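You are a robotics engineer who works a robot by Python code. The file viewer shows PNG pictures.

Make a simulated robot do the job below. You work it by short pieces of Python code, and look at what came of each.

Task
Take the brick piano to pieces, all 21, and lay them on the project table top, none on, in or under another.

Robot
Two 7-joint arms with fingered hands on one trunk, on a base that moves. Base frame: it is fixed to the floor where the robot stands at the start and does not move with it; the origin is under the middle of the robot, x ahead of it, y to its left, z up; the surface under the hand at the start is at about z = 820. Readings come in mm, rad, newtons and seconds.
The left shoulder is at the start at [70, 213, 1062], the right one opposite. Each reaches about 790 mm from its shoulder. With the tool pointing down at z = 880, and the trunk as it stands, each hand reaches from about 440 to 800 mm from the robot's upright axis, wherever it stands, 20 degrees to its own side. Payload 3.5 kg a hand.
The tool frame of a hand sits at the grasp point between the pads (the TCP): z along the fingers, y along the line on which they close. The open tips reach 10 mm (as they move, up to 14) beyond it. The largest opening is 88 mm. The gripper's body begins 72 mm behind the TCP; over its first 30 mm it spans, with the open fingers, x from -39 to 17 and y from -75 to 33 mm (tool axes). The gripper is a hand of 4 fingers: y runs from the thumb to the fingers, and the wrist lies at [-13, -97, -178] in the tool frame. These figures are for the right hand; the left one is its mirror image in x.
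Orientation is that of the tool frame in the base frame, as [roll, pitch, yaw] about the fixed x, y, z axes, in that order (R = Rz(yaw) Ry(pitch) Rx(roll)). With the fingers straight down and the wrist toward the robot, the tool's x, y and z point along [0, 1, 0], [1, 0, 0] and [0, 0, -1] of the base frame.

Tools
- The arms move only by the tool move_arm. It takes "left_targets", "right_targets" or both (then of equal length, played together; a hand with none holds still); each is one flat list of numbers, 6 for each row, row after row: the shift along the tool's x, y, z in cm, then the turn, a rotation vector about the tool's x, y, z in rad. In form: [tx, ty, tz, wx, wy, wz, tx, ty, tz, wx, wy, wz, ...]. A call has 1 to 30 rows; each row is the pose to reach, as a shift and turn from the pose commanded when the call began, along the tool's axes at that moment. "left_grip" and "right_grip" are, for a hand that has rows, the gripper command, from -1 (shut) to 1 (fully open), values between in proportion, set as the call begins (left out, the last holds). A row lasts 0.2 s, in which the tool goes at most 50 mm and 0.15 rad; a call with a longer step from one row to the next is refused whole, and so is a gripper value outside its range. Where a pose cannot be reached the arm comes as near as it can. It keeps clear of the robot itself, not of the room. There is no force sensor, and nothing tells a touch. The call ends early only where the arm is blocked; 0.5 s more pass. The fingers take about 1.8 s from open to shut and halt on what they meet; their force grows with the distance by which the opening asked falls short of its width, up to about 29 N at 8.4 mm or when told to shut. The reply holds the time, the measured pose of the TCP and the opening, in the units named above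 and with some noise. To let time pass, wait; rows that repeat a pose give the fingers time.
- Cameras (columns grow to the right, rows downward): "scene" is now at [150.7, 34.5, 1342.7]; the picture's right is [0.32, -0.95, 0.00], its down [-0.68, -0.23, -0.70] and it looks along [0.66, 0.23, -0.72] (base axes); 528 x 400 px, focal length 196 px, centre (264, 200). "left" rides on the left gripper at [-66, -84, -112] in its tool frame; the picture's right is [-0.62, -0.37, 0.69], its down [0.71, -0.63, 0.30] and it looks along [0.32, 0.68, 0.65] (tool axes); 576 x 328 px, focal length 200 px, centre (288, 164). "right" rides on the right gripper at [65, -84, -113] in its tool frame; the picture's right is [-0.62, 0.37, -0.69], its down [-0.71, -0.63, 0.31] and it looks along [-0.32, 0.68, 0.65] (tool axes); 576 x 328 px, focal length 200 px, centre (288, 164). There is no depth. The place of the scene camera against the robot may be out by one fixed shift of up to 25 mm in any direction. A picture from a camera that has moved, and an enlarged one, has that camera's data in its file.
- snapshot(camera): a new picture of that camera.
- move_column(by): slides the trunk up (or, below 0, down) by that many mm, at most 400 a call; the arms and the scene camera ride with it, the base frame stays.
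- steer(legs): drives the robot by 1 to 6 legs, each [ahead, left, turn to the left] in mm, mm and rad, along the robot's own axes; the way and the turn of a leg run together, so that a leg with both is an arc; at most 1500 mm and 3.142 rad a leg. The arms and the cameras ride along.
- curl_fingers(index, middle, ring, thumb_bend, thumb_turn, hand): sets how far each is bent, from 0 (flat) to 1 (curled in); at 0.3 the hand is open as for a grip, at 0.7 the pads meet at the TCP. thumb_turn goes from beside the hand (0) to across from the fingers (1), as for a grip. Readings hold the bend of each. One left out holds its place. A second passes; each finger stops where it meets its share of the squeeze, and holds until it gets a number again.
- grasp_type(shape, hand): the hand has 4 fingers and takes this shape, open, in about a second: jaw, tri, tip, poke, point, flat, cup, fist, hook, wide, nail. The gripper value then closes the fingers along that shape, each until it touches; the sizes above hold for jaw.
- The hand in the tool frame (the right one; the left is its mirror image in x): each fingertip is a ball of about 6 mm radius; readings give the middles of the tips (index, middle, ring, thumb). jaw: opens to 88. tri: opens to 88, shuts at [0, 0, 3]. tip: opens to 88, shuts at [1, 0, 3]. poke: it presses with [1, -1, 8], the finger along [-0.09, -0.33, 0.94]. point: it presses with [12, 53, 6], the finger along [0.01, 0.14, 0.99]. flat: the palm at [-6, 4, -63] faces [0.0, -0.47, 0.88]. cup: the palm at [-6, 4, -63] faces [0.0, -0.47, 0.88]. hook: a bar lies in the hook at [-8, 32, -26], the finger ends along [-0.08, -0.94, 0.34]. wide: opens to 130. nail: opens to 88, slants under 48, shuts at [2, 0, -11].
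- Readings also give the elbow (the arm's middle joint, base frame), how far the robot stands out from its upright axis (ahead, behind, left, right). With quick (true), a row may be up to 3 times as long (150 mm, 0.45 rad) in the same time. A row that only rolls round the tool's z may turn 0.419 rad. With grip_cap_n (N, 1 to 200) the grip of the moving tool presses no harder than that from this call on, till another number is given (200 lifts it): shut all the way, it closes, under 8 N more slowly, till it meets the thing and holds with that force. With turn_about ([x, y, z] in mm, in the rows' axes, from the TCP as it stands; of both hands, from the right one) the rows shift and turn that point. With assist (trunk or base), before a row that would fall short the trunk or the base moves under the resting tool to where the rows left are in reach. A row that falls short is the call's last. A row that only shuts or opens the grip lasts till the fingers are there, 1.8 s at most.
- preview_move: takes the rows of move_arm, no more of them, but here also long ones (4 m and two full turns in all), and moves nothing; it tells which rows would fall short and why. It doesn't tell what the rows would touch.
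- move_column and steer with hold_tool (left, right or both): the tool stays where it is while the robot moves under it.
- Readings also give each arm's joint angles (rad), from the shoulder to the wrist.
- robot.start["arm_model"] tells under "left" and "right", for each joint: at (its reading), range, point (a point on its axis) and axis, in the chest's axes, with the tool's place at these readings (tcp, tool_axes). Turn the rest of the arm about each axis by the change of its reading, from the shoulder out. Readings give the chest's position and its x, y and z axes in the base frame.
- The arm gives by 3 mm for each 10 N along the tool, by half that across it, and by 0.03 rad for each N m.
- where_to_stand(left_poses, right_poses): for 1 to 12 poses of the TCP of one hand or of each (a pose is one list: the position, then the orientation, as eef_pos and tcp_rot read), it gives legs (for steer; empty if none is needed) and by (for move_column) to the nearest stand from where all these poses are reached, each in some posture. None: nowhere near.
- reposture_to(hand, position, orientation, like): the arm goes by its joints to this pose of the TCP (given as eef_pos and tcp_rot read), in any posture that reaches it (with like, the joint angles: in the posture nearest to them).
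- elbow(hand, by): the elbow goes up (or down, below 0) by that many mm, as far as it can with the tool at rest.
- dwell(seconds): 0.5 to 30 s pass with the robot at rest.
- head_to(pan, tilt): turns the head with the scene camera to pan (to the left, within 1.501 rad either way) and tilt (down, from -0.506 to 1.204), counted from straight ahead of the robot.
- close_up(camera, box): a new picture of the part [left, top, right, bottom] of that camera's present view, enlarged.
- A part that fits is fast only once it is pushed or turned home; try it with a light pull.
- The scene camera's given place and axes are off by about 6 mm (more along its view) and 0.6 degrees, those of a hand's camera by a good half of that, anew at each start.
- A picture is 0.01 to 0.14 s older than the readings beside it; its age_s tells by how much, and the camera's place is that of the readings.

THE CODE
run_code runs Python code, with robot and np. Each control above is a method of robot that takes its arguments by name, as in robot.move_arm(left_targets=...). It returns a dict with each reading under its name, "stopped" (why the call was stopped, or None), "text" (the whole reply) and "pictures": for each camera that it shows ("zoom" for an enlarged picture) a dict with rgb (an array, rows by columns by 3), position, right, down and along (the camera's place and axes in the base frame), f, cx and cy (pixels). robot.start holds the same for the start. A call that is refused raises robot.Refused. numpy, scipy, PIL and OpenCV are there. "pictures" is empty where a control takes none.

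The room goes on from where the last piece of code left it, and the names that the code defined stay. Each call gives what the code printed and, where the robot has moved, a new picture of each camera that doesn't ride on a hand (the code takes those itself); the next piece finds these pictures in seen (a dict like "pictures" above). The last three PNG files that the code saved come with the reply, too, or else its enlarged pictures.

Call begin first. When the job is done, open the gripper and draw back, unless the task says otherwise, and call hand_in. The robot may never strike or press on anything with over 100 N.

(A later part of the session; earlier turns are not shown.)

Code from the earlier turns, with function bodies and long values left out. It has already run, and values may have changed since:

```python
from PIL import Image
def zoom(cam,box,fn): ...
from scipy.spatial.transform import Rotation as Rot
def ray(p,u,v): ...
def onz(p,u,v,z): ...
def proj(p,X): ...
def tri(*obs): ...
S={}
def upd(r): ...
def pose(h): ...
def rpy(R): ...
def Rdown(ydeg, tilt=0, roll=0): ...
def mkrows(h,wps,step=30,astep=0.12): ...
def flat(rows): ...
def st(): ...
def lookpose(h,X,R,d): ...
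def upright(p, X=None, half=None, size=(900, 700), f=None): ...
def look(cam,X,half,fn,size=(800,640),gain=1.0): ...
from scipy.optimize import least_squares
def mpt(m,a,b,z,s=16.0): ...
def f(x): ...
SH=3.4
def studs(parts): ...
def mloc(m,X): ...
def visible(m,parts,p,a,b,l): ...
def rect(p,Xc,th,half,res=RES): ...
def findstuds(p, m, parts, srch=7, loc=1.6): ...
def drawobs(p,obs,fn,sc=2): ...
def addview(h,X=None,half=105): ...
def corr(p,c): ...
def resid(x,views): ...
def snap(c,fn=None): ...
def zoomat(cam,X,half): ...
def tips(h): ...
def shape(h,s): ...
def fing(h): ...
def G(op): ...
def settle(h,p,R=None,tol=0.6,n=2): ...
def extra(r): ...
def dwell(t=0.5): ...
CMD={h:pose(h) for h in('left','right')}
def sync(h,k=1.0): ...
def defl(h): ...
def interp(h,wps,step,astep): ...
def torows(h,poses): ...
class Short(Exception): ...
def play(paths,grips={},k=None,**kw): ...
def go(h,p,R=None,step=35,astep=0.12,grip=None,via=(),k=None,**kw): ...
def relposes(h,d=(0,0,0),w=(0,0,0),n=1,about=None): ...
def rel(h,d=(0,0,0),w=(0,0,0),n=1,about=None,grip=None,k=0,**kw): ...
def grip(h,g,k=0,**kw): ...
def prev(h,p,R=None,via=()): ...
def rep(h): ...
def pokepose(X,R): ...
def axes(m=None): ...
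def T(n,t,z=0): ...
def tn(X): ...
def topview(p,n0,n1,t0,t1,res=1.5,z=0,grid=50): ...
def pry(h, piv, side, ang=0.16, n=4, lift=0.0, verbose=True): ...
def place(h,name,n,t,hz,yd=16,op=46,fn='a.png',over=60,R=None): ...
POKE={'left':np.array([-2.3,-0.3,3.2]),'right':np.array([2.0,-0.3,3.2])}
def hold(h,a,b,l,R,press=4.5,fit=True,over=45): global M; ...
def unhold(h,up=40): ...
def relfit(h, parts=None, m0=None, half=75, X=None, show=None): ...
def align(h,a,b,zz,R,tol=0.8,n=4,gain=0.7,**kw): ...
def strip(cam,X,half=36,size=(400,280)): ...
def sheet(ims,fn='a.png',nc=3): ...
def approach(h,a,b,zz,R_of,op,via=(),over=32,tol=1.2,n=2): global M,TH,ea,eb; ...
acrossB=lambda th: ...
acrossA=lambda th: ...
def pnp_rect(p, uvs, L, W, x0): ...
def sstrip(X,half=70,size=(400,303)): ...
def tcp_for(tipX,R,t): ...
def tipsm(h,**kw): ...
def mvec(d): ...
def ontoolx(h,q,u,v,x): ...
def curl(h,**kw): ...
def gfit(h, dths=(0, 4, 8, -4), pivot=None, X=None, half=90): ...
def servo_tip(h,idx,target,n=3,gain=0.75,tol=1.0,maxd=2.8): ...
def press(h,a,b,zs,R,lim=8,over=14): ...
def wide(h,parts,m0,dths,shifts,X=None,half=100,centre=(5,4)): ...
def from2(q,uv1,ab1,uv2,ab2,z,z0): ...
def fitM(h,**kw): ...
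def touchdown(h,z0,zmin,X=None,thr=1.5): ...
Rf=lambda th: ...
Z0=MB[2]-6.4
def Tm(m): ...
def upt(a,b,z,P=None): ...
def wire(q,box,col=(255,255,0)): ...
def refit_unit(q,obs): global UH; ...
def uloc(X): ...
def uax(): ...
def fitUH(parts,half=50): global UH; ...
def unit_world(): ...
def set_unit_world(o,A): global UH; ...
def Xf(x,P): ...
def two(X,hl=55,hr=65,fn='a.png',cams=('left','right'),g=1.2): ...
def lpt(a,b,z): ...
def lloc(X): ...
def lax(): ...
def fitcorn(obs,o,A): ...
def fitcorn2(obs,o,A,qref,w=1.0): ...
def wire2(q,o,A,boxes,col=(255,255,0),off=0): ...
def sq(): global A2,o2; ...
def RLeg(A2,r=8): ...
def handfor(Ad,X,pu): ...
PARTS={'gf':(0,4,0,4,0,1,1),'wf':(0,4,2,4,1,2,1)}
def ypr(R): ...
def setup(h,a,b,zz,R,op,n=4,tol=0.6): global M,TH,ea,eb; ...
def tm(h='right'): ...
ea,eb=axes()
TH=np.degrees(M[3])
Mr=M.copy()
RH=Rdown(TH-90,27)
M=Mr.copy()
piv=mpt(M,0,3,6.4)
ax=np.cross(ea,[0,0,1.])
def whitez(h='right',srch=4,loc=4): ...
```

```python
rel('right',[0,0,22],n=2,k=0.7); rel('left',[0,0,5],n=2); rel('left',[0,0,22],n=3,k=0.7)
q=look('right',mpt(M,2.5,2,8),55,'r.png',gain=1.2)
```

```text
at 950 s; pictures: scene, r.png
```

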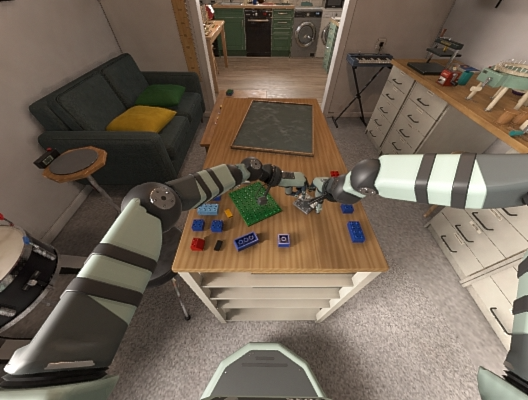

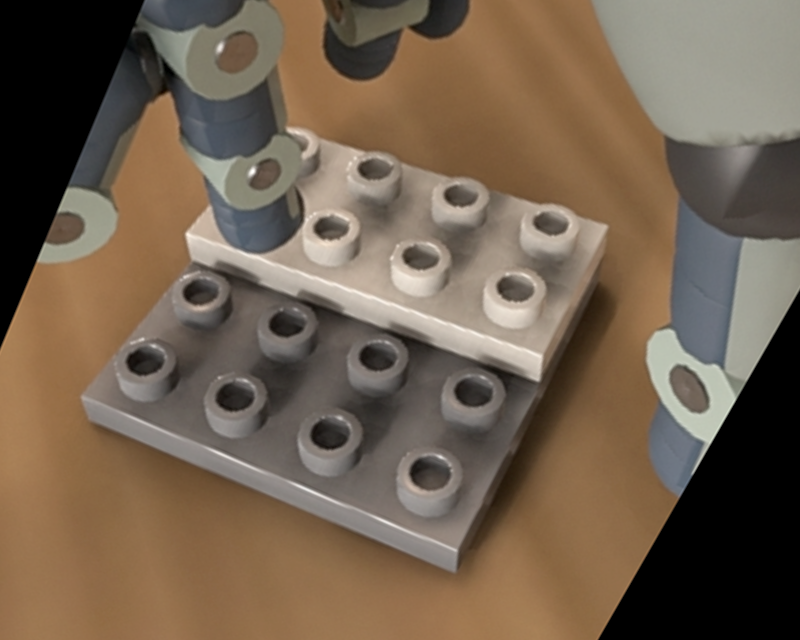

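```python
M=from2(q,(146,358),(3.5,0.5),(429,470),(0.5,0.5),Z0+6.4+SH,Z0); M=fitM('right'); ea,eb=axes(); TH=np.degrees(M[3])
m=whitez(srch=2,loc=2.5); m=whitez('left',srch=4,loc=2.5); print(tn(M[:3]),TH)
look('left',mpt(M,2,2,8),40,'l.png',gain=1.2);
```

```text
len 47.32114509918347 48.0 th 59.775677343715266
fit right 14 med res 0.13 centre shift [-0.65  0.71  0.  ] dth 0.44 th 60.2
(0.5,2.5) 0.7/0.4; (0.5,3.5) 0.5/0.5; (1.5,2.5) 0.5/0.4; (1.5,3.5) 0.5/0.3; (2.5,2.5) 0.5/0.3; (2.5,3.5) 0.3/0.0; 8
(0.5,2.5) 0.8/0.2; (0.5,3.5) 0.7/0.0; (1.5,2.5) 0.6/0.0; (2.5,2.5) 0.5/0.6; (3.5,2.5) 0.4/0.3; 8
[587.69 -95.29   1.15] 60.219495306001896
at 950 s; pictures: l.png
```

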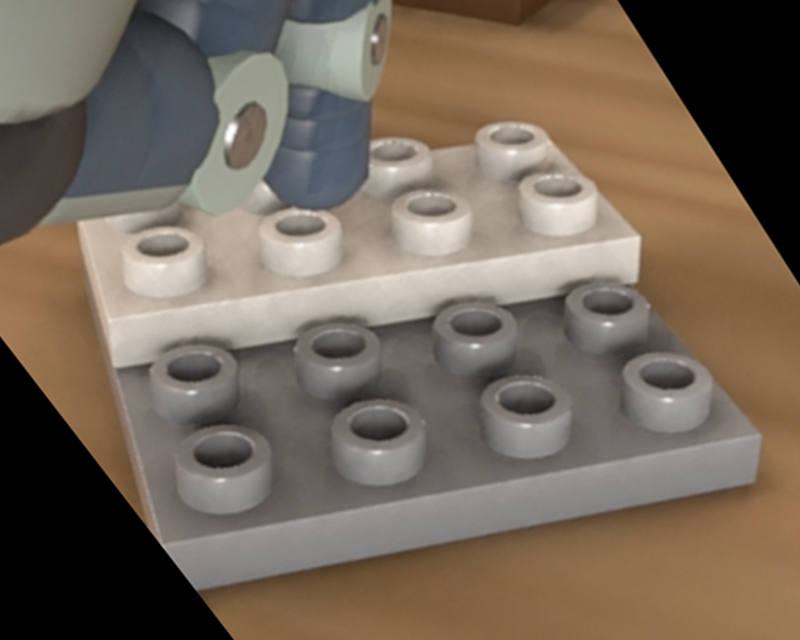

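```python
go('left',T(620,10,70),RH)
def restack(n,t,hd,h='right'):
    global M,ea,eb,TH
    if S[h+'_shape']!='tri': shape(h,'tri')
    approach(h,2,3,11.5,lambda th:Rdown(th,0.5),78,n=2,tol=1.2)
    grip(h,-1,grip_cap_n=10); dwell(0.5); p0=pose(h)[0]; loc=mloc(M,p0); z=CMD[h][0][2]
    rel(h,[0,0,14],n=2); R=Rdown(hd,0.5); X=T(n,t,0); X[2]=z+14
    go(h,X,R,step=20,astep=0.08); X[2]=z+0.3; go(h,X,R,step=6,k=0); p1=pose(h)[0]
    grip(h,G(70)); grip(h,G(78)); rel(h,[0,0,30],n=3,k=0.5)
    m=np.array([0,0,Z0,np.radians(hd)]); m[:2]=(p1-mpt(m,loc[0]/16,loc[1]/16,0))[:2]; M=m; M=fitM(h); ea,eb=axes(); TH=np.degrees(M[3])
restack(630,-110,16)
shape('right','nail'); grip('right',G(40),grip_cap_n=200)
RN=Rdown(TH+90); prev('right',mpt(M,2,3,45),RN); go('right',mpt(M,2,3,45),RN); rep('right')
look('left',pose('right')[0]+[0,0,15],45,'l.png',gain=1.2); look('right',pose('right')[0]+[0,0,-5],45,'r.png',gain=1.2);
```

```text
fit right 16 med res 0.14 centre shift [ 1.33 -0.41  0.  ] dth -0.08 th 60.1
  align right studs 15 res 0.27 err [-1.08 -1.3  -0.1 ] dz_model -0.1 yaw 60.0
fit right 16 med res 0.07 centre shift [ 3.08 -1.08  0.  ] dth -0.80 th 15.2
every row is in reach
right defl [ 0.22  0.3  -0.29] rot(mrad) [1. 2. 0.] open 41.2 tips [[1.1, 25.3, -9.5], [-7.0, -2.7, -39.0], [-21.4, -6.7, -46.2], [1.2, -27.5, -12.1]]
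at 971 s; pictures: scene, l.png, r.png
```

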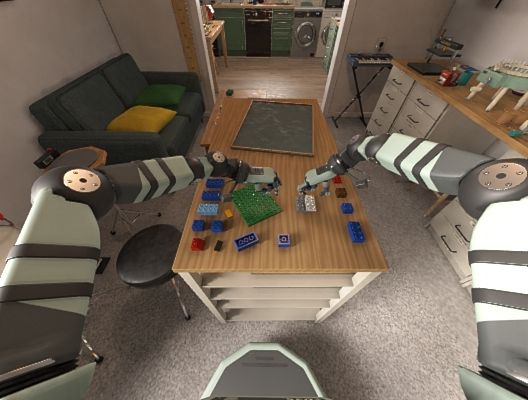

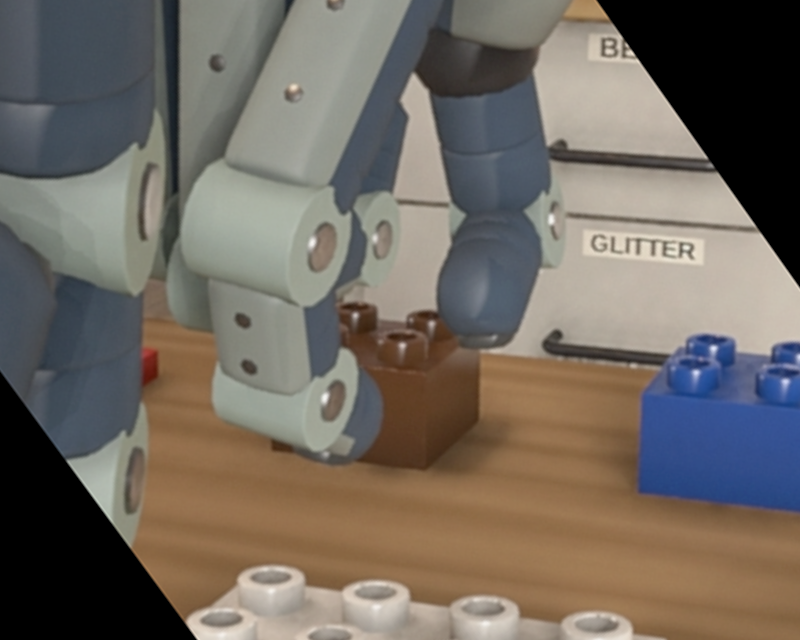

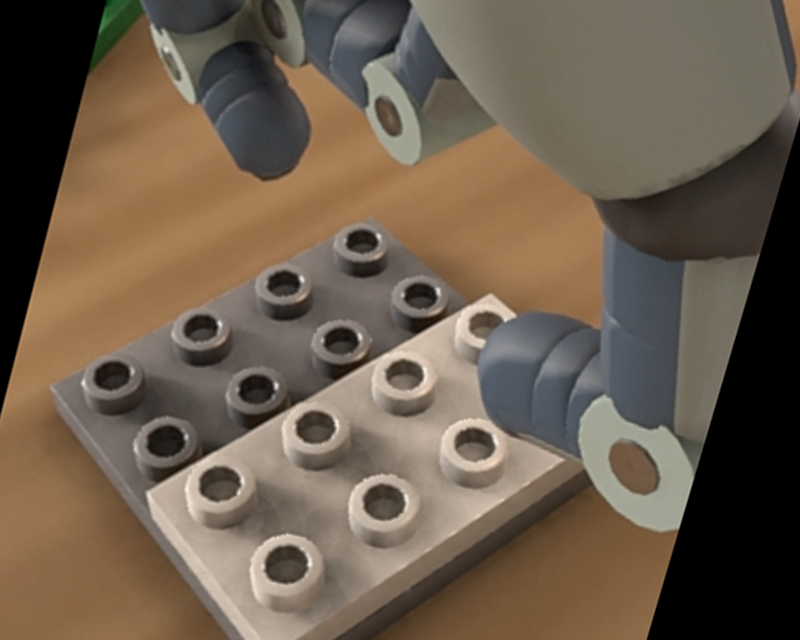

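```python
go('right',T(610,-95,55),Rdown(40),astep=0.14)
q=look('left',pose('right')[0]+[0,0,12],40,'l.png',gain=1.3,size=(1000,640))
print(tn(q['position']),tn(pose('right')[0]))
im=q['rgb'].copy()
for x in tips('right')[[0,3]]: print(proj(q,x), q['f']/((x-q['position'])@q['along']))
```

```text
[543.56 135.47 133.71] [609.85 -94.98  55.7 ]
[225.28 358.92] 11.031377192230693
[795.45 312.56] 10.765709872475957
at 973 s; pictures: scene, l.png
```

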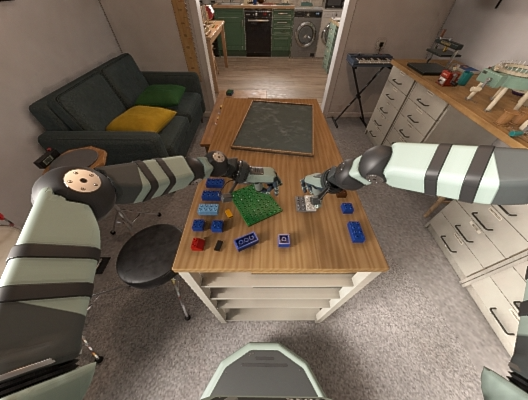

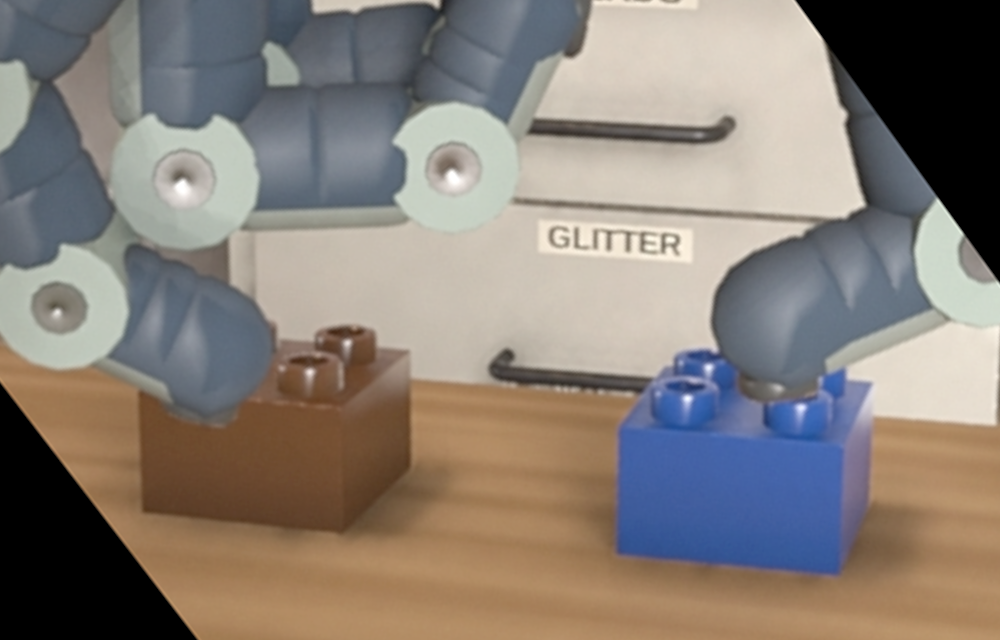

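```python
shape('right','tri'); 
approach('right',2,3,13.8,lambda th:Rdown(th,0),78,n=3,tol=0.6); print(tm())
grip('right',-1,grip_cap_n=6); dwell(1.0); print(tm()); rep('right')
rel('right',[0,0,7],n=3); print(tm())
qs=two(mpt(M,2,2.5,9),42,42)
```

```text
fit right 16 med res 0.04 centre shift [-0.25  0.3   0.  ] dth -0.04 th 15.2
  align right studs 15 res 0.08 err [ 0.71 -0.13 -1.03] dz_model -0.6 yaw 15.2
  align right studs 15 res 0.08 err [ 0.51 -0.16 -0.71] dz_model -0.4 yaw 15.1
  align right studs 15 res 0.05 err [-0.16 -0.29  0.84] dz_model -0.6 yaw 15.2
[[78.4, 40.9, 8.0], [78.8, 54.8, 9.5], [-13.0, 48.1, 9.0]]
[[68.1, 40.3, 9.8], [69.0, 54.8, 9.6], [-3.4, 47.3, 10.7]]
right defl [ 0.6   0.86 -0.35] rot(mrad) [-1.  0.  2.] open 58.4 tips [[7.6, 34.7, 2.5], [-6.9, 35.6, 2.7], [-21.2, -6.0, -53.4], [0.8, -36.8, 1.7]]
[[67.5, 40.8, 19.5], [68.4, 55.3, 19.3], [-4.0, 47.7, 20.4]]
at 983 s; pictures: scene, a.png
```

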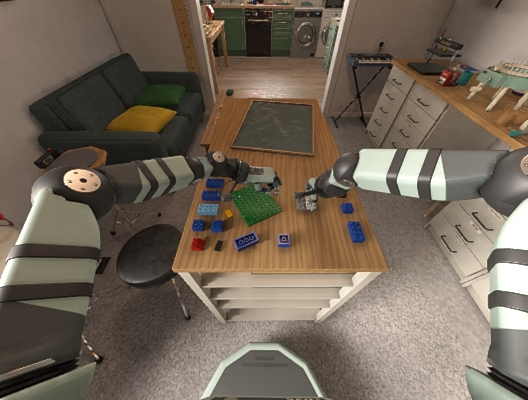

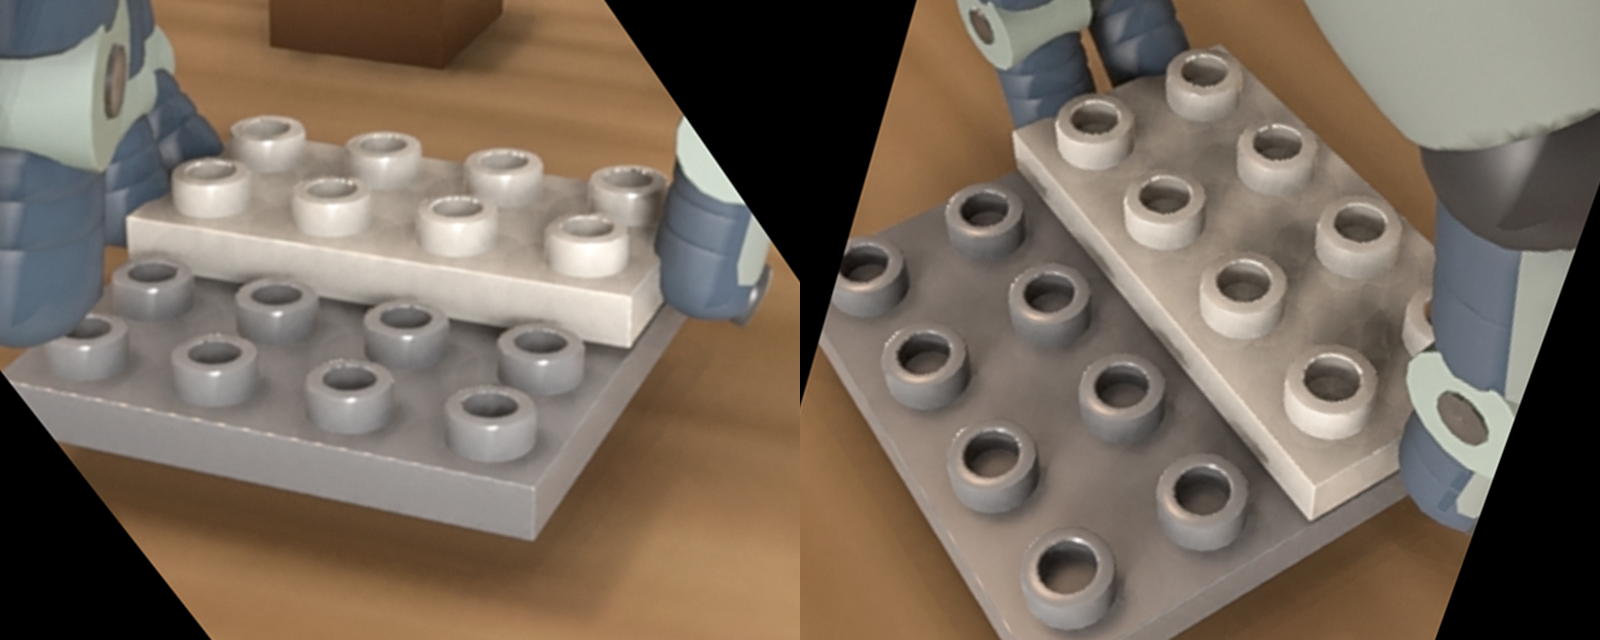

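```python
qs=two(mpt(M,0.3,2.0,15),16,16,g=1.4)
look('scene',mpt(M,0,2,14),32,'s.png',gain=1.3);
```

```text
at 983 s; pictures: a.png, s.png
```

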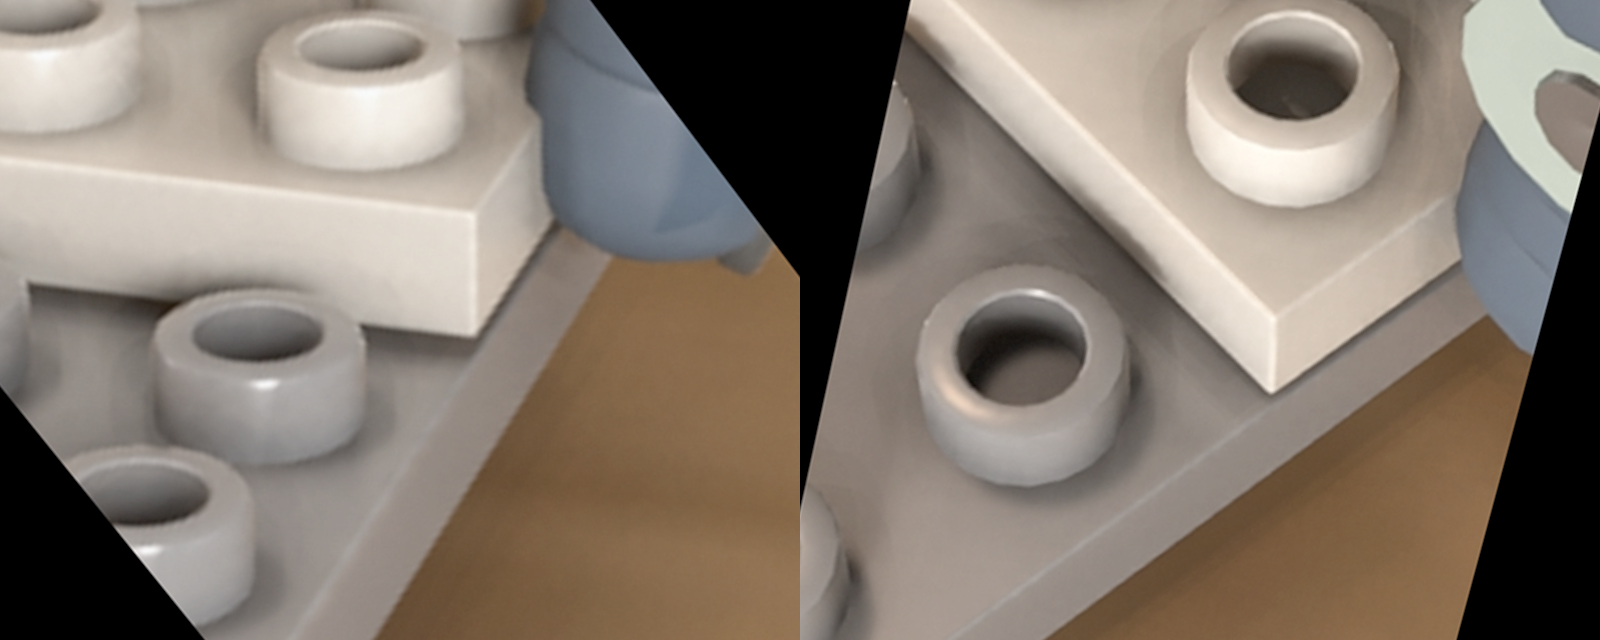

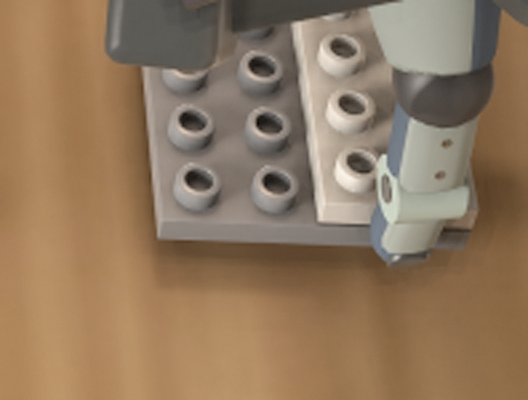

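```python
rel('right',[0,0,-8.5],n=3); print(tm()); grip('right',G(72)); grip('right',G(78)); rel('right',[0,0,25]-eb*0+eb*10,n=3,k=0.5)
M=fitM('right'); m=whitez(srch=2,loc=2.5); M=m; ea,eb=axes(); TH=np.degrees(M[3]); Mr=M.copy()
shape('right','tip'); grip('right',G(76)); rep('right')
RH=Rdown(TH-90,27)
X=mpt(M,2.5,1.5,6.4+4.1+5.2)
go('left',X+[0,0,12]-RH@POKE['left'],RH,via=[(X+[0,0,30]-RH@POKE['left'],RH)]); dwell(0.5)
r=relfit('left'); print(r, mloc(r[0],tips('left')[0]))
qs=two(mpt(M,2,2,9),45,45)
```

```text
[[68.2, 40.8, 10.3], [69.1, 55.3, 10.1], [-3.3, 47.7, 11.2]]
fit right 15 med res 0.13 centre shift [1.06 0.02 0.  ] dth -0.44 th 14.7
(0.5,2.5) 0.6/0.0; (0.5,3.5) 0.1/0.1; (1.5,2.5) 0.6/0.2; (1.5,3.5) 0.2/0.1; (2.5,2.5) 0.3/0.0; (2.5,3.5) -0.1/0.1; (3.5,2.5) 0.3/0.0; (3.5,3.5) -0.2/0.2; 8
right defl [0.74 0.11 0.27] rot(mrad) [-1.  0.  1.] open 74.9 tips [[0.3, 44.8, 2.8], [-7.9, -3.4, -39.8], [-21.3, -5.9, -46.4], [0.6, -44.9, 2.5]]
(array([596.13, 107.08, 821.51,   0.26]), 11, np.float64(0.3023326383638647)) [42.67 23.63 26.32]
at 990 s; pictures: scene, a.png
```

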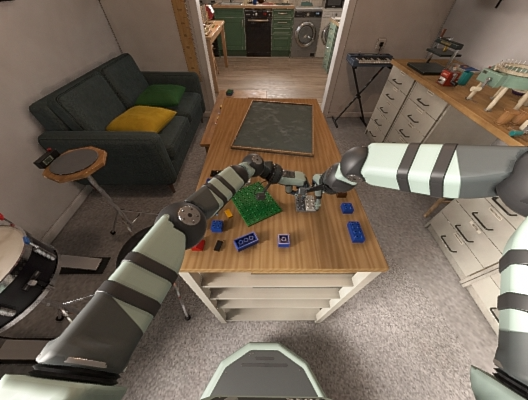

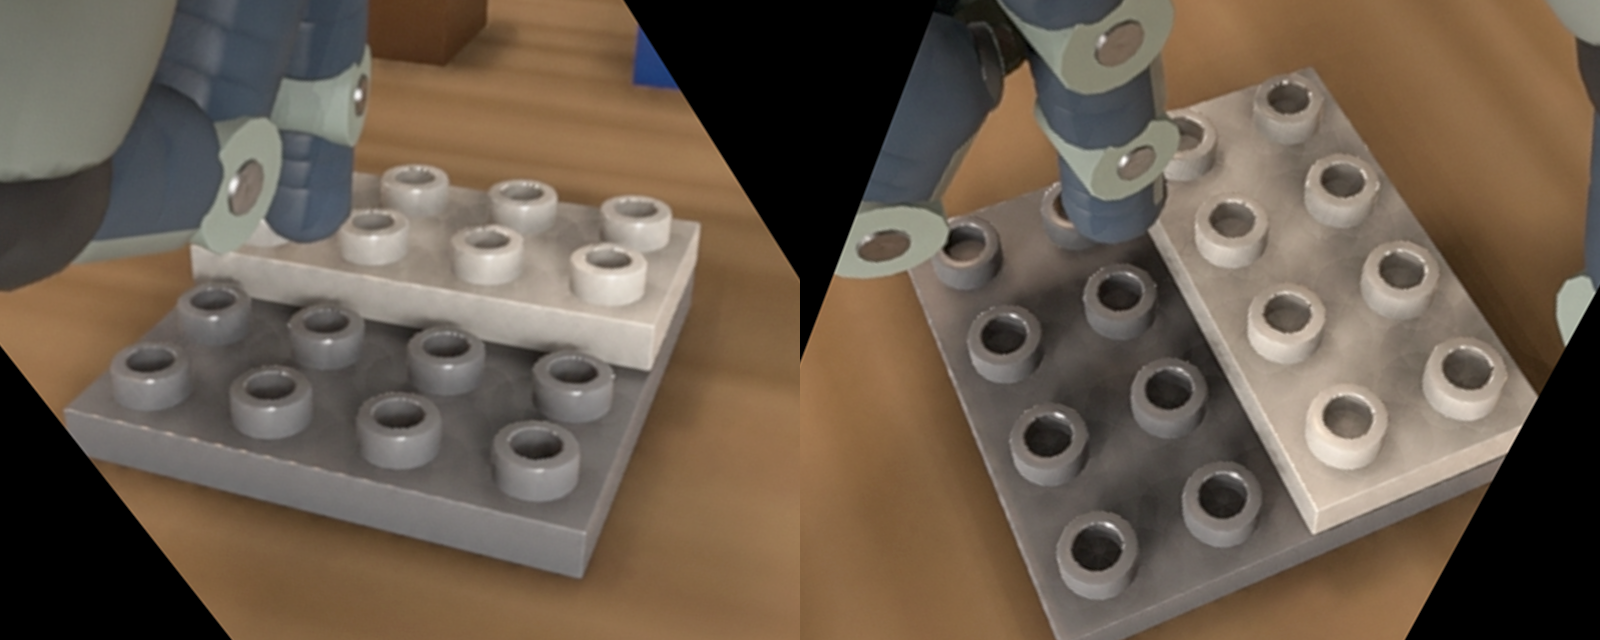

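```python
def holdstud(a,b,force=9.0,h='left'):
    for it in range(2):
        r=relfit(h); t=mloc(r[0],tips(h)[0]); d=mvec([a-t[0],b-t[1],0])
        rel(h,d*0.8+[0,0,(19.5-t[2])*(0.6 if it==0 else 0.8)],n=2); dwell(0.5)
    r=relfit(h); print('over',mloc(r[0],tips(h)[0])); b0=defl(h)[0][2]
    for i in range(10):
        rel(h,[0,0,-2.5]); d=defl(h)[0]
        if d[2]-b0>force-1: break
    print('holder',d,mloc(r[0],tips(h)[0]),S[h+'_fingertips'][0])
holdstud(40,23)
RP=Rdown(TH,0,18)
go('right',mpt(M,2,2.45,30),RP,step=15); dwell(0.5)
M=relfit('right')[0]
go('right',mpt(M,2,2.45,13)+eb*0.9,RP,step=10); m=align('right',2,2.5,13.0,RP,n=4,tol=0.6); M=m; print(tm()); rep('left')
qs=two(mpt(M,2,2,9),45,45)
```

```text
over [39.56 25.08 21.01]
holder [-1.17 -1.39  8.53] [38.37 28.03 13.32] [-2.1, 2.0, 2.9]
  align right studs 10 res 0.21 err [-0.75  0.51  0.6 ] dz_model 0.1 yaw 14.8
[[76.0, 39.9, 9.6], [29.0, 60.5, 47.8], [-12.3, 39.1, 10.1]]
left defl [-0.07 -0.39  8.63] rot(mrad) [ -5. -11.   2.] open 0.1 tips [[-1.9, 1.4, 2.7], [6.8, -2.5, -40.0], [21.8, -6.6, -47.4], [-5.4, -3.7, -34.2]]
at 1000 s; pictures: scene, a.png
```

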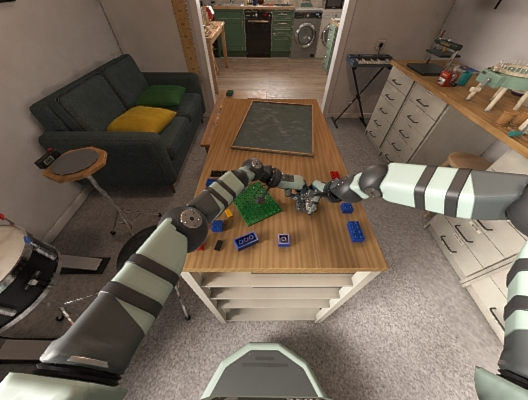

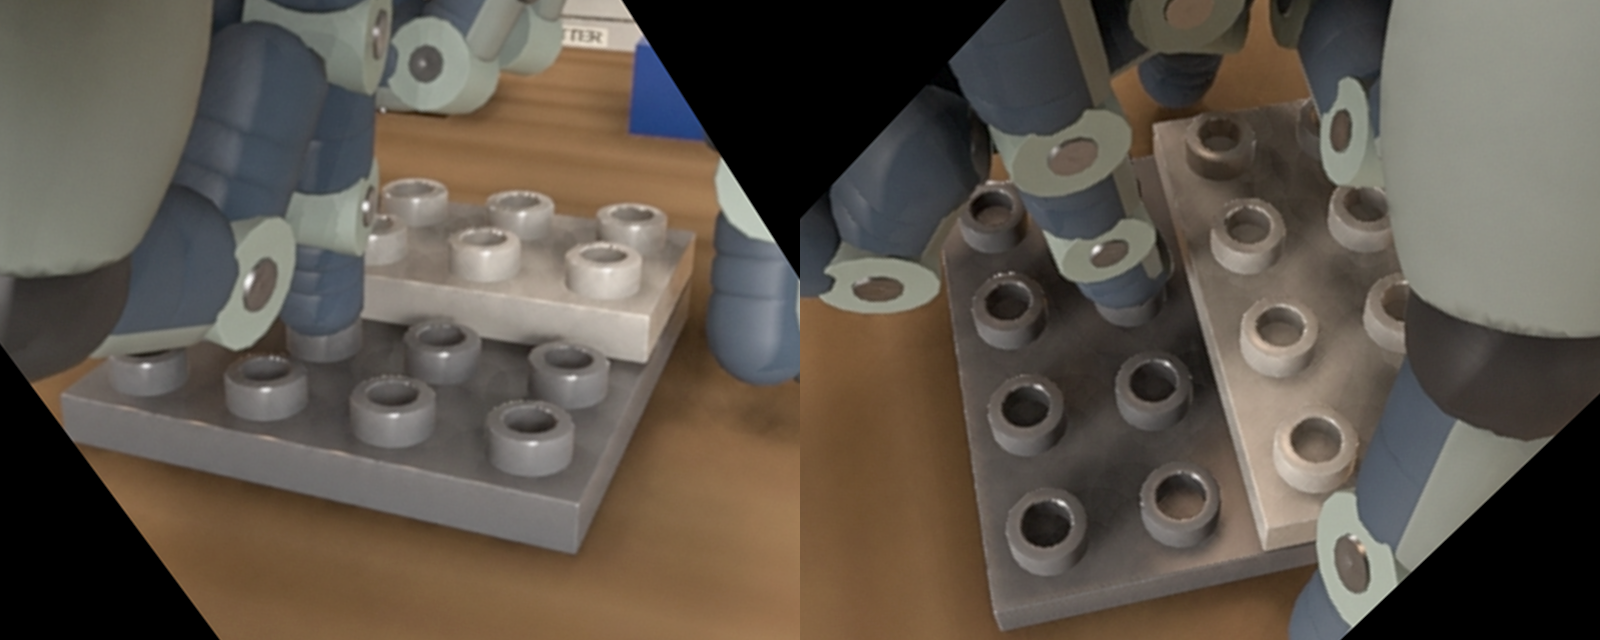

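```python
def tm2(h='right'): return np.round([mloc(M,x) for x in tips(h)[[0,3]]],1).tolist()
grip('right',-1,grip_cap_n=200); rep('right'); print(tm2())
ims=[strip('right',mpt(M,2,2,10),36),strip('left',mpt(M,1.5,2,8),36)]
rel('right',d=[0,0,7.5],n=1); rep('right'); print(tm2(),defl('left')[0])
ims+=[strip('right',mpt(M,2,2,10),36),strip('left',mpt(M,1.5,2,8),36)]
sheet(ims,'b.png',4)
qs=two(mpt(M,2,2,9),42,42)
```

```text
right defl [ 0.18 -1.54 -1.28] rot(mrad) [-0.  1. -6.] open 55.1 tips [[9.9, 33.8, 3.6], [-8.2, -2.6, -43.8], [-21.5, -6.0, -50.0], [0.0, -33.8, 3.1]]
[[65.6, 32.1, 11.1], [-2.1, 40.9, 8.6]]
right defl [1.08 0.66 0.72] rot(mrad) [ 3.  3. -2.] open 24.3 tips [[3.4, 4.7, -2.3], [-7.6, -1.6, -48.8], [-20.6, -4.6, -53.8], [8.0, -1.1, -4.6]]
[[37.8, 37.8, 24.2], [32.1, 34.1, 27.9]] [-0.97 -2.79  6.43]
at 1003 s; pictures: scene, b.png, a.png
```

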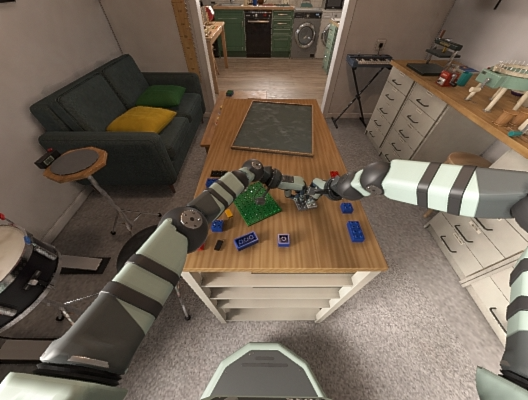

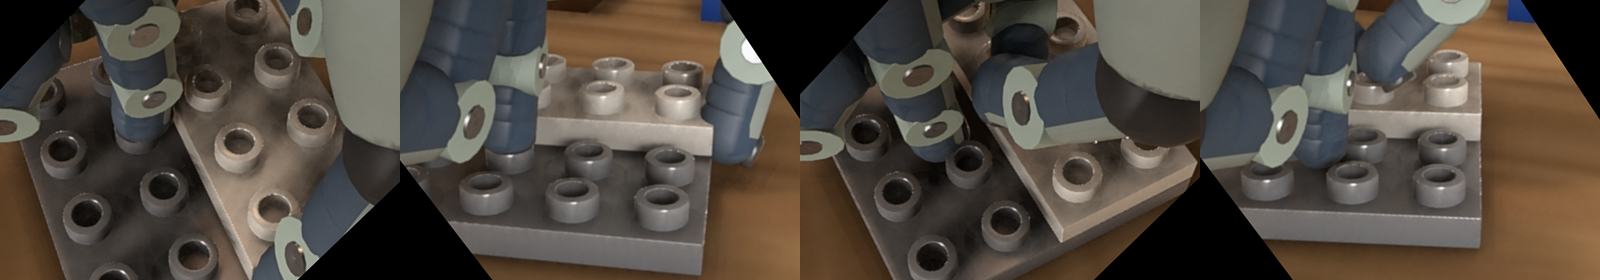

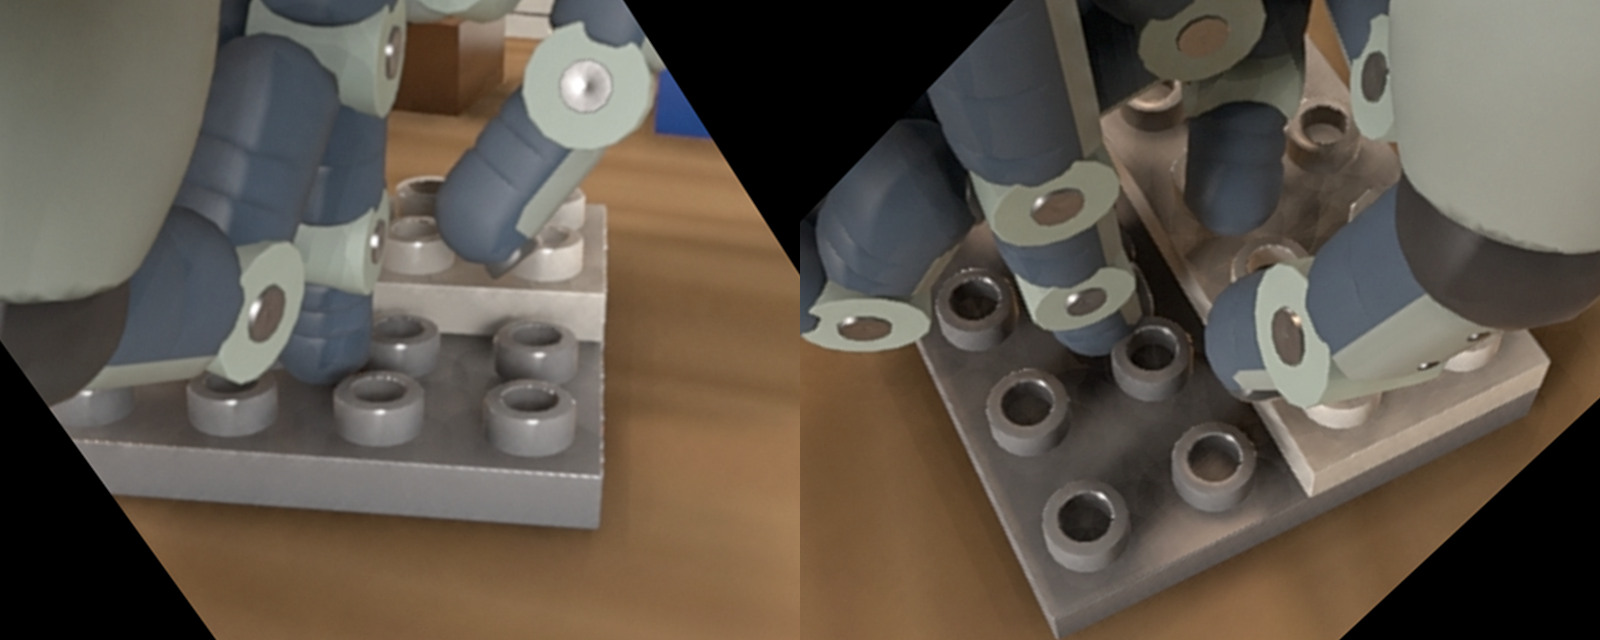

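```python
rel('right',eb*8+[0,0,10],n=2); grip('right',G(60)); rel('right',eb*10+[0,0,14],n=2,k=0.7); shape('right','tri')
rel('left',[0,0,5],n=2); rel('left',[0,0,22],n=3,k=0.7)
go('right',CMD['right'][0],Rdown(22,0,5))
q=look('right',mpt(M,2.2,2,8),55,'r.png',gain=1.2)
```

```text
at 1011 s; pictures: scene, r.png
```

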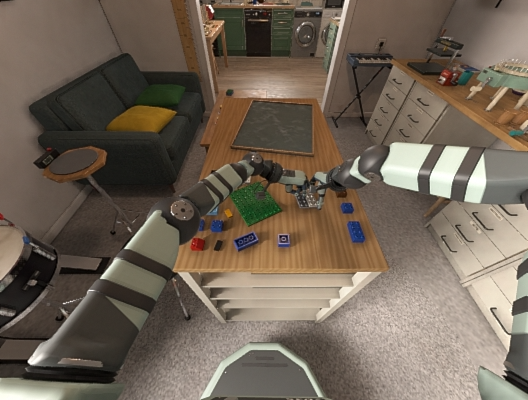

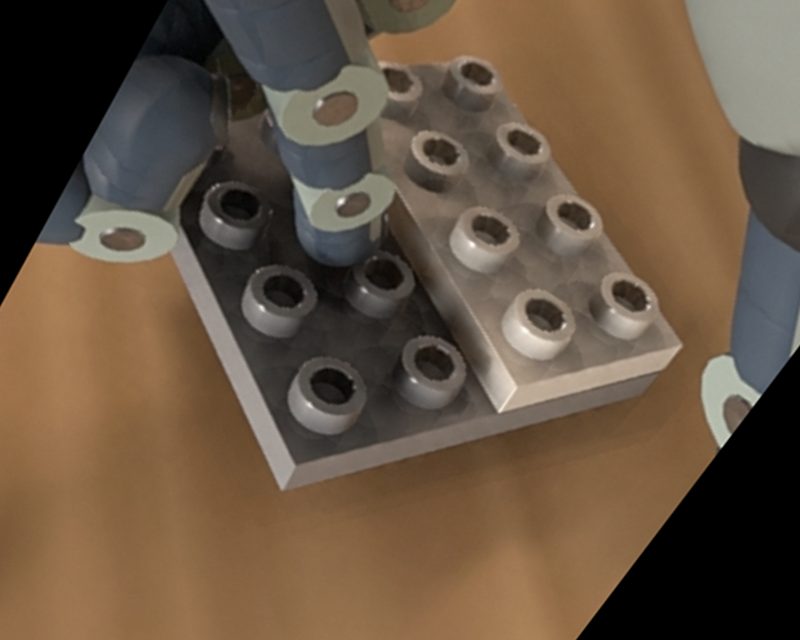

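```python
q=look('left',mpt(M,2.2,2,22),55,'l.png',gain=1.2); look('scene',mpt(M,2.2,2,22),60,'s.png',gain=1.2); rep('left'); print(tn(tips('left')[0]),[tn(x) for x in tips('right')])
```

```text
left defl [-0.04 -0.45  0.21] rot(mrad) [-0.  1. -1.] open 0.1 tips [[-1.5, 1.4, 2.1], [7.0, -2.4, -39.7], [21.8, -6.6, -47.4], [-5.4, -3.7, -34.2]]
[640.88 -87.96  34.27] [array([ 680.81, -108.46,   43.53]), array([ 684.17, -123.04,   42.37]), array([ 631.21, -147.23,   90.48]), array([ 584.36, -126.31,   44.8 ])]
at 1013 s; pictures: l.png, s.png
```

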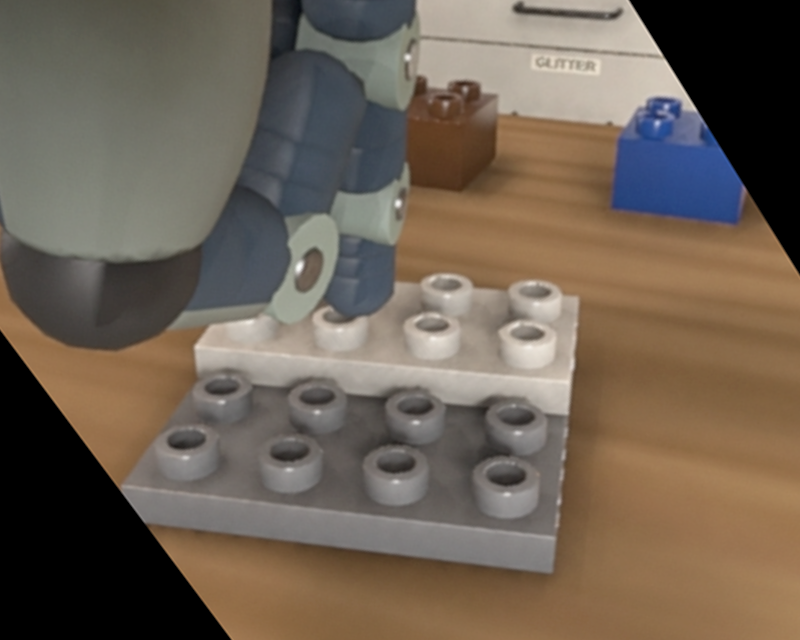

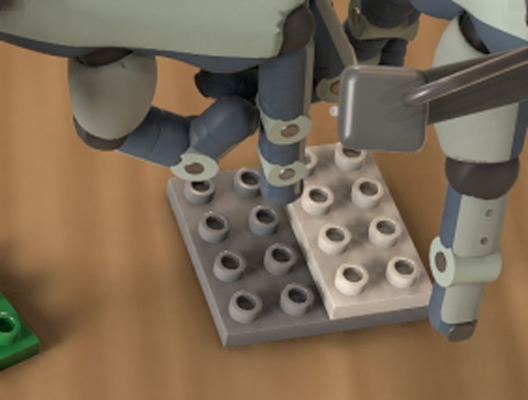

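```python
M=from2(q,(187,437),(3.5,0.5),(507,472),(0.5,0.5),Z0+6.4+SH,Z0); M=fitM('left'); ea,eb=axes(); TH=np.degrees(M[3]); m=whitez('left',srch=2,loc=2.5); m=whitez('right',srch=4,loc=2.5)
RH=Rdown(TH-95,27)
hold('left',2,1,1,RH,press=4.0,over=30)
approach('right',2,3,14.2,lambda th:Rdown(th,0,6),78,n=3,tol=0.6); print(tm())
grip('right',-1,grip_cap_n=7); dwell(1.0); print(tm()); rep('right')
ims=[strip('right',mpt(M,2,2,10),36),strip('left',mpt(M,1.0,2,8),30)]
rel('right',[0,0,4],n=1); rep('right'); print(tm())
ims+=[strip('right',mpt(M,2,2,10),36),strip('left',mpt(M,1.0,2,8),30)]
sheet(ims,'b.png',4)
```

```text
len 48.15962796127077 48.0 th 26.70883669712644
fit left 11 med res 0.10 centre shift [-0.76  1.42  0.  ] dth 0.12 th 26.8
(0.5,2.5) 0.0/0.7; (0.5,3.5) 0.3/0.6; (1.5,2.5) -0.1/0.2; (1.5,3.5) 0.3/0.4; 8
(0.5,2.5) -0.2/0.8; (0.5,3.5) -0.3/0.5; (1.5,2.5) -0.4/0.3; (1.5,3.5) -0.2/0.4; (2.5,2.5) -0.3/0.2; (2.5,3.5) -0.1/0.3; (3.5,2.5) -0.4/0.2; (3.5,3.5) -0.3/0.4; 6
fit left 12 med res 0.08 centre shift [1.04 0.59 0.  ] dth -0.15 th 26.7
hold left defl [0.27 0.68 5.16] tip [ 0.61  0.21 -0.57]
fit right 13 med res 0.08 centre shift [-2.   -0.46  0.  ] dth 0.00 th 26.7
  align right studs 11 res 0.23 err [ 0.07 -0.4  -1.28] dz_model -0.2 yaw 26.7
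  align right studs 12 res 0.29 err [ 0.38 -1.58  1.01] dz_model -0.2 yaw 26.6
  align right studs 11 res 0.34 err [0.42 0.11 1.19] dz_model 0.3 yaw 26.6
[[72.1, 41.2, 9.3], [76.4, 55.9, 10.1], [-14.9, 48.4, 9.9]]
[[72.8, 41.7, 8.5], [69.1, 56.3, 9.0], [-3.6, 49.5, 10.7]]
right defl [-0.32 -0.1  -1.03] rot(mrad) [3. 2. 2.] open 65.8 tips [[6.9, 41.3, 5.5], [-7.5, 37.6, 3.4], [-21.2, -5.0, -54.1], [-0.5, -35.1, 2.5]]
right defl [-0.72  0.8   0.67] rot(mrad) [5. 1. 2.] open 62.0 tips [[6.9, 41.3, 5.5], [-6.4, 35.4, 3.8], [-22.0, -4.6, -54.9], [0.8, -32.0, 3.0]]
[[72.8, 40.7, 14.3], [67.0, 54.1, 14.5], [-0.5, 47.2, 16.0]]
at 1029 s; pictures: scene, b.png
```

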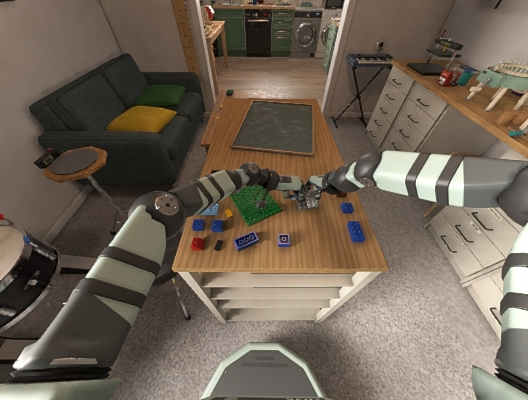

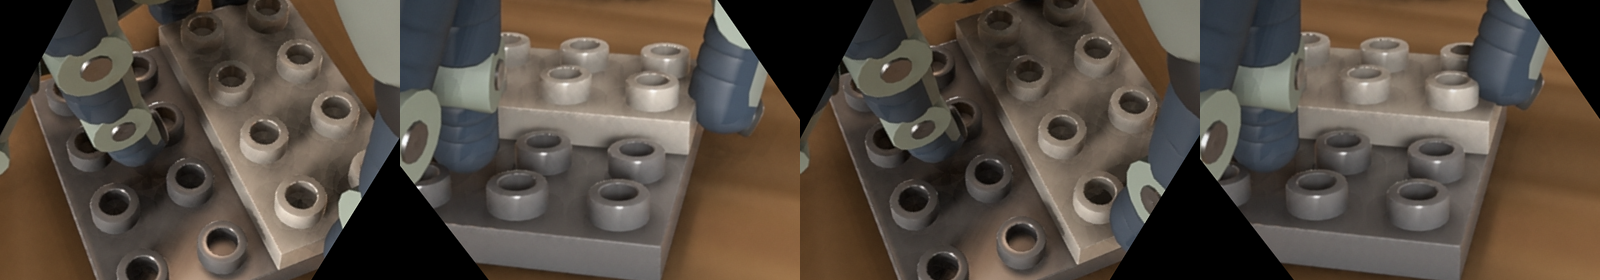

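```python
def gapfit(h,half=50,loc=3.0,verbose=True):
    z=zoomat(h,mpt(M,2,2,9),half); m=M.copy()
    ob=np.array(findstuds(z,m,PARTS,srch=4,loc=loc)); 
    L=np.array([[a*16,b*16,l*6.4+SH] for a,b,l in ob[:,:3]]); w=(ob[:,2]==2)*1.0
    A0=np.stack([*axes(m),[0,0,1.]],1); c=np.array([32,32,6.4])
    def pts(x,L,w):
        L=L.copy(); g=w*(x[6]+x[7]*(L[:,0]-32)/32+x[8]*(L[:,1]-48)/16); L[:,2]+=g
        L[:,0]-=w*x[7]/32*10.5; L[:,1]-=w*x[8]/16*10.5
        return m[:3]+A0@c+x[:3]+(L-c)@(Rot.from_rotvec(x[3:6]).as_matrix()@A0).T
    def f(x): return np.r_[(proj(z,pts(x,L,w))-ob[:,3:5]).ravel(),x[2]/2,x[3:5]/0.05,x[8]/1.0]
    s=least_squares(f,np.zeros(9),loss='cauchy',f_scale=0.6); x=s.x
    Aw=Rot.from_rotvec(x[3:6]).as_matrix()@A0; ow=m[:3]+A0@c+x[:3]-Aw@c
    tl=np.array([Aw.T@(t-ow) for t in tips(PULL)[[0,1,3]]])
    if verbose: print(h,'n',int((1-w).sum()),int(w.sum()),'res %.2f'%np.median(np.abs(s.fun)),'gap near %.1f far %.1f (front-back %.1f)'%(x[6]-x[7],x[6]+x[7],2*x[8]),'grey slope a %.3f b %.3f'%(Aw[2,0],Aw[2,1]),'tips',np.round(tl,1).tolist())
    return x,tl
PULL='right'
grip('right',G(78)); rel('right',[0,0,12],n=2)
gapfit('right'); gapfit('left');
```

```text
right n 4 7 res 0.14 gap near -0.3 far 0.6 (front-back -0.1) grey slope a -0.000 b 0.017 tips [[75.0, 40.3, 29.2], [75.9, 54.7, 25.4], [-15.0, 48.4, 29.0]]
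left n 2 3 res 0.12 gap near -0.4 far 0.1 (front-back 0.2) grey slope a -0.001 b 0.011 tips [[75.5, 40.4, 29.5], [76.3, 54.8, 25.8], [-14.5, 47.5, 29.3]]
at 1031 s; pictures: scene, 2569_zoom.png, 2571_zoom.png
```

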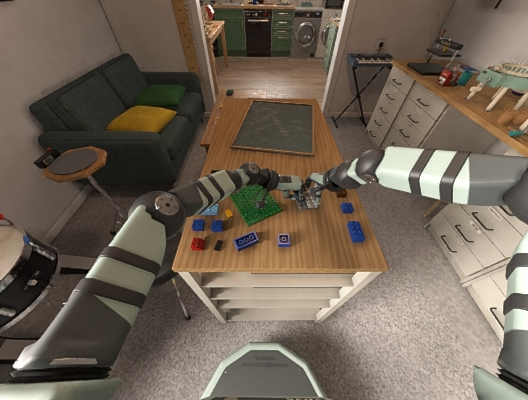

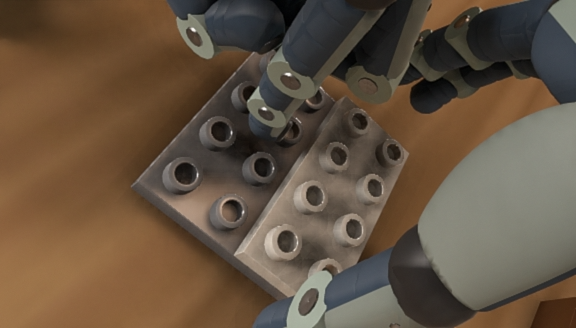

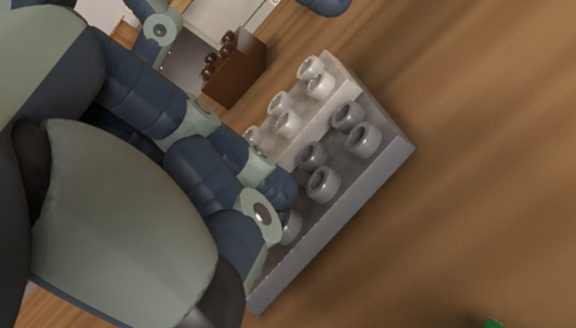

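```python
rep('right'); rep('left')
look('scene',mpt(M,2,2,50),75,'s.png',gain=1.3); Image.fromarray(snap('right')['rgb']).resize((1152,656)).save('r.png'); Image.fromarray(snap('left')['rgb']).resize((1152,656)).save('l.png')
```

```text
right defl [ 0.38 -0.4   0.27] rot(mrad) [3. 2. 2.] open 76.8 tips [[7.3, 44.1, 2.2], [-7.4, 44.9, 4.2], [-21.5, -5.9, -47.5], [0.1, -45.9, 1.5]]
left defl [1.77 0.68 4.56] rot(mrad) [-8. -6. -0.] open 0.1 tips [[-2.5, 2.3, 2.0], [7.0, -2.4, -39.7], [21.8, -6.6, -47.4], [-5.4, -3.7, -34.2]]
at 1031 s; pictures: s.png, r.png, l.png
```

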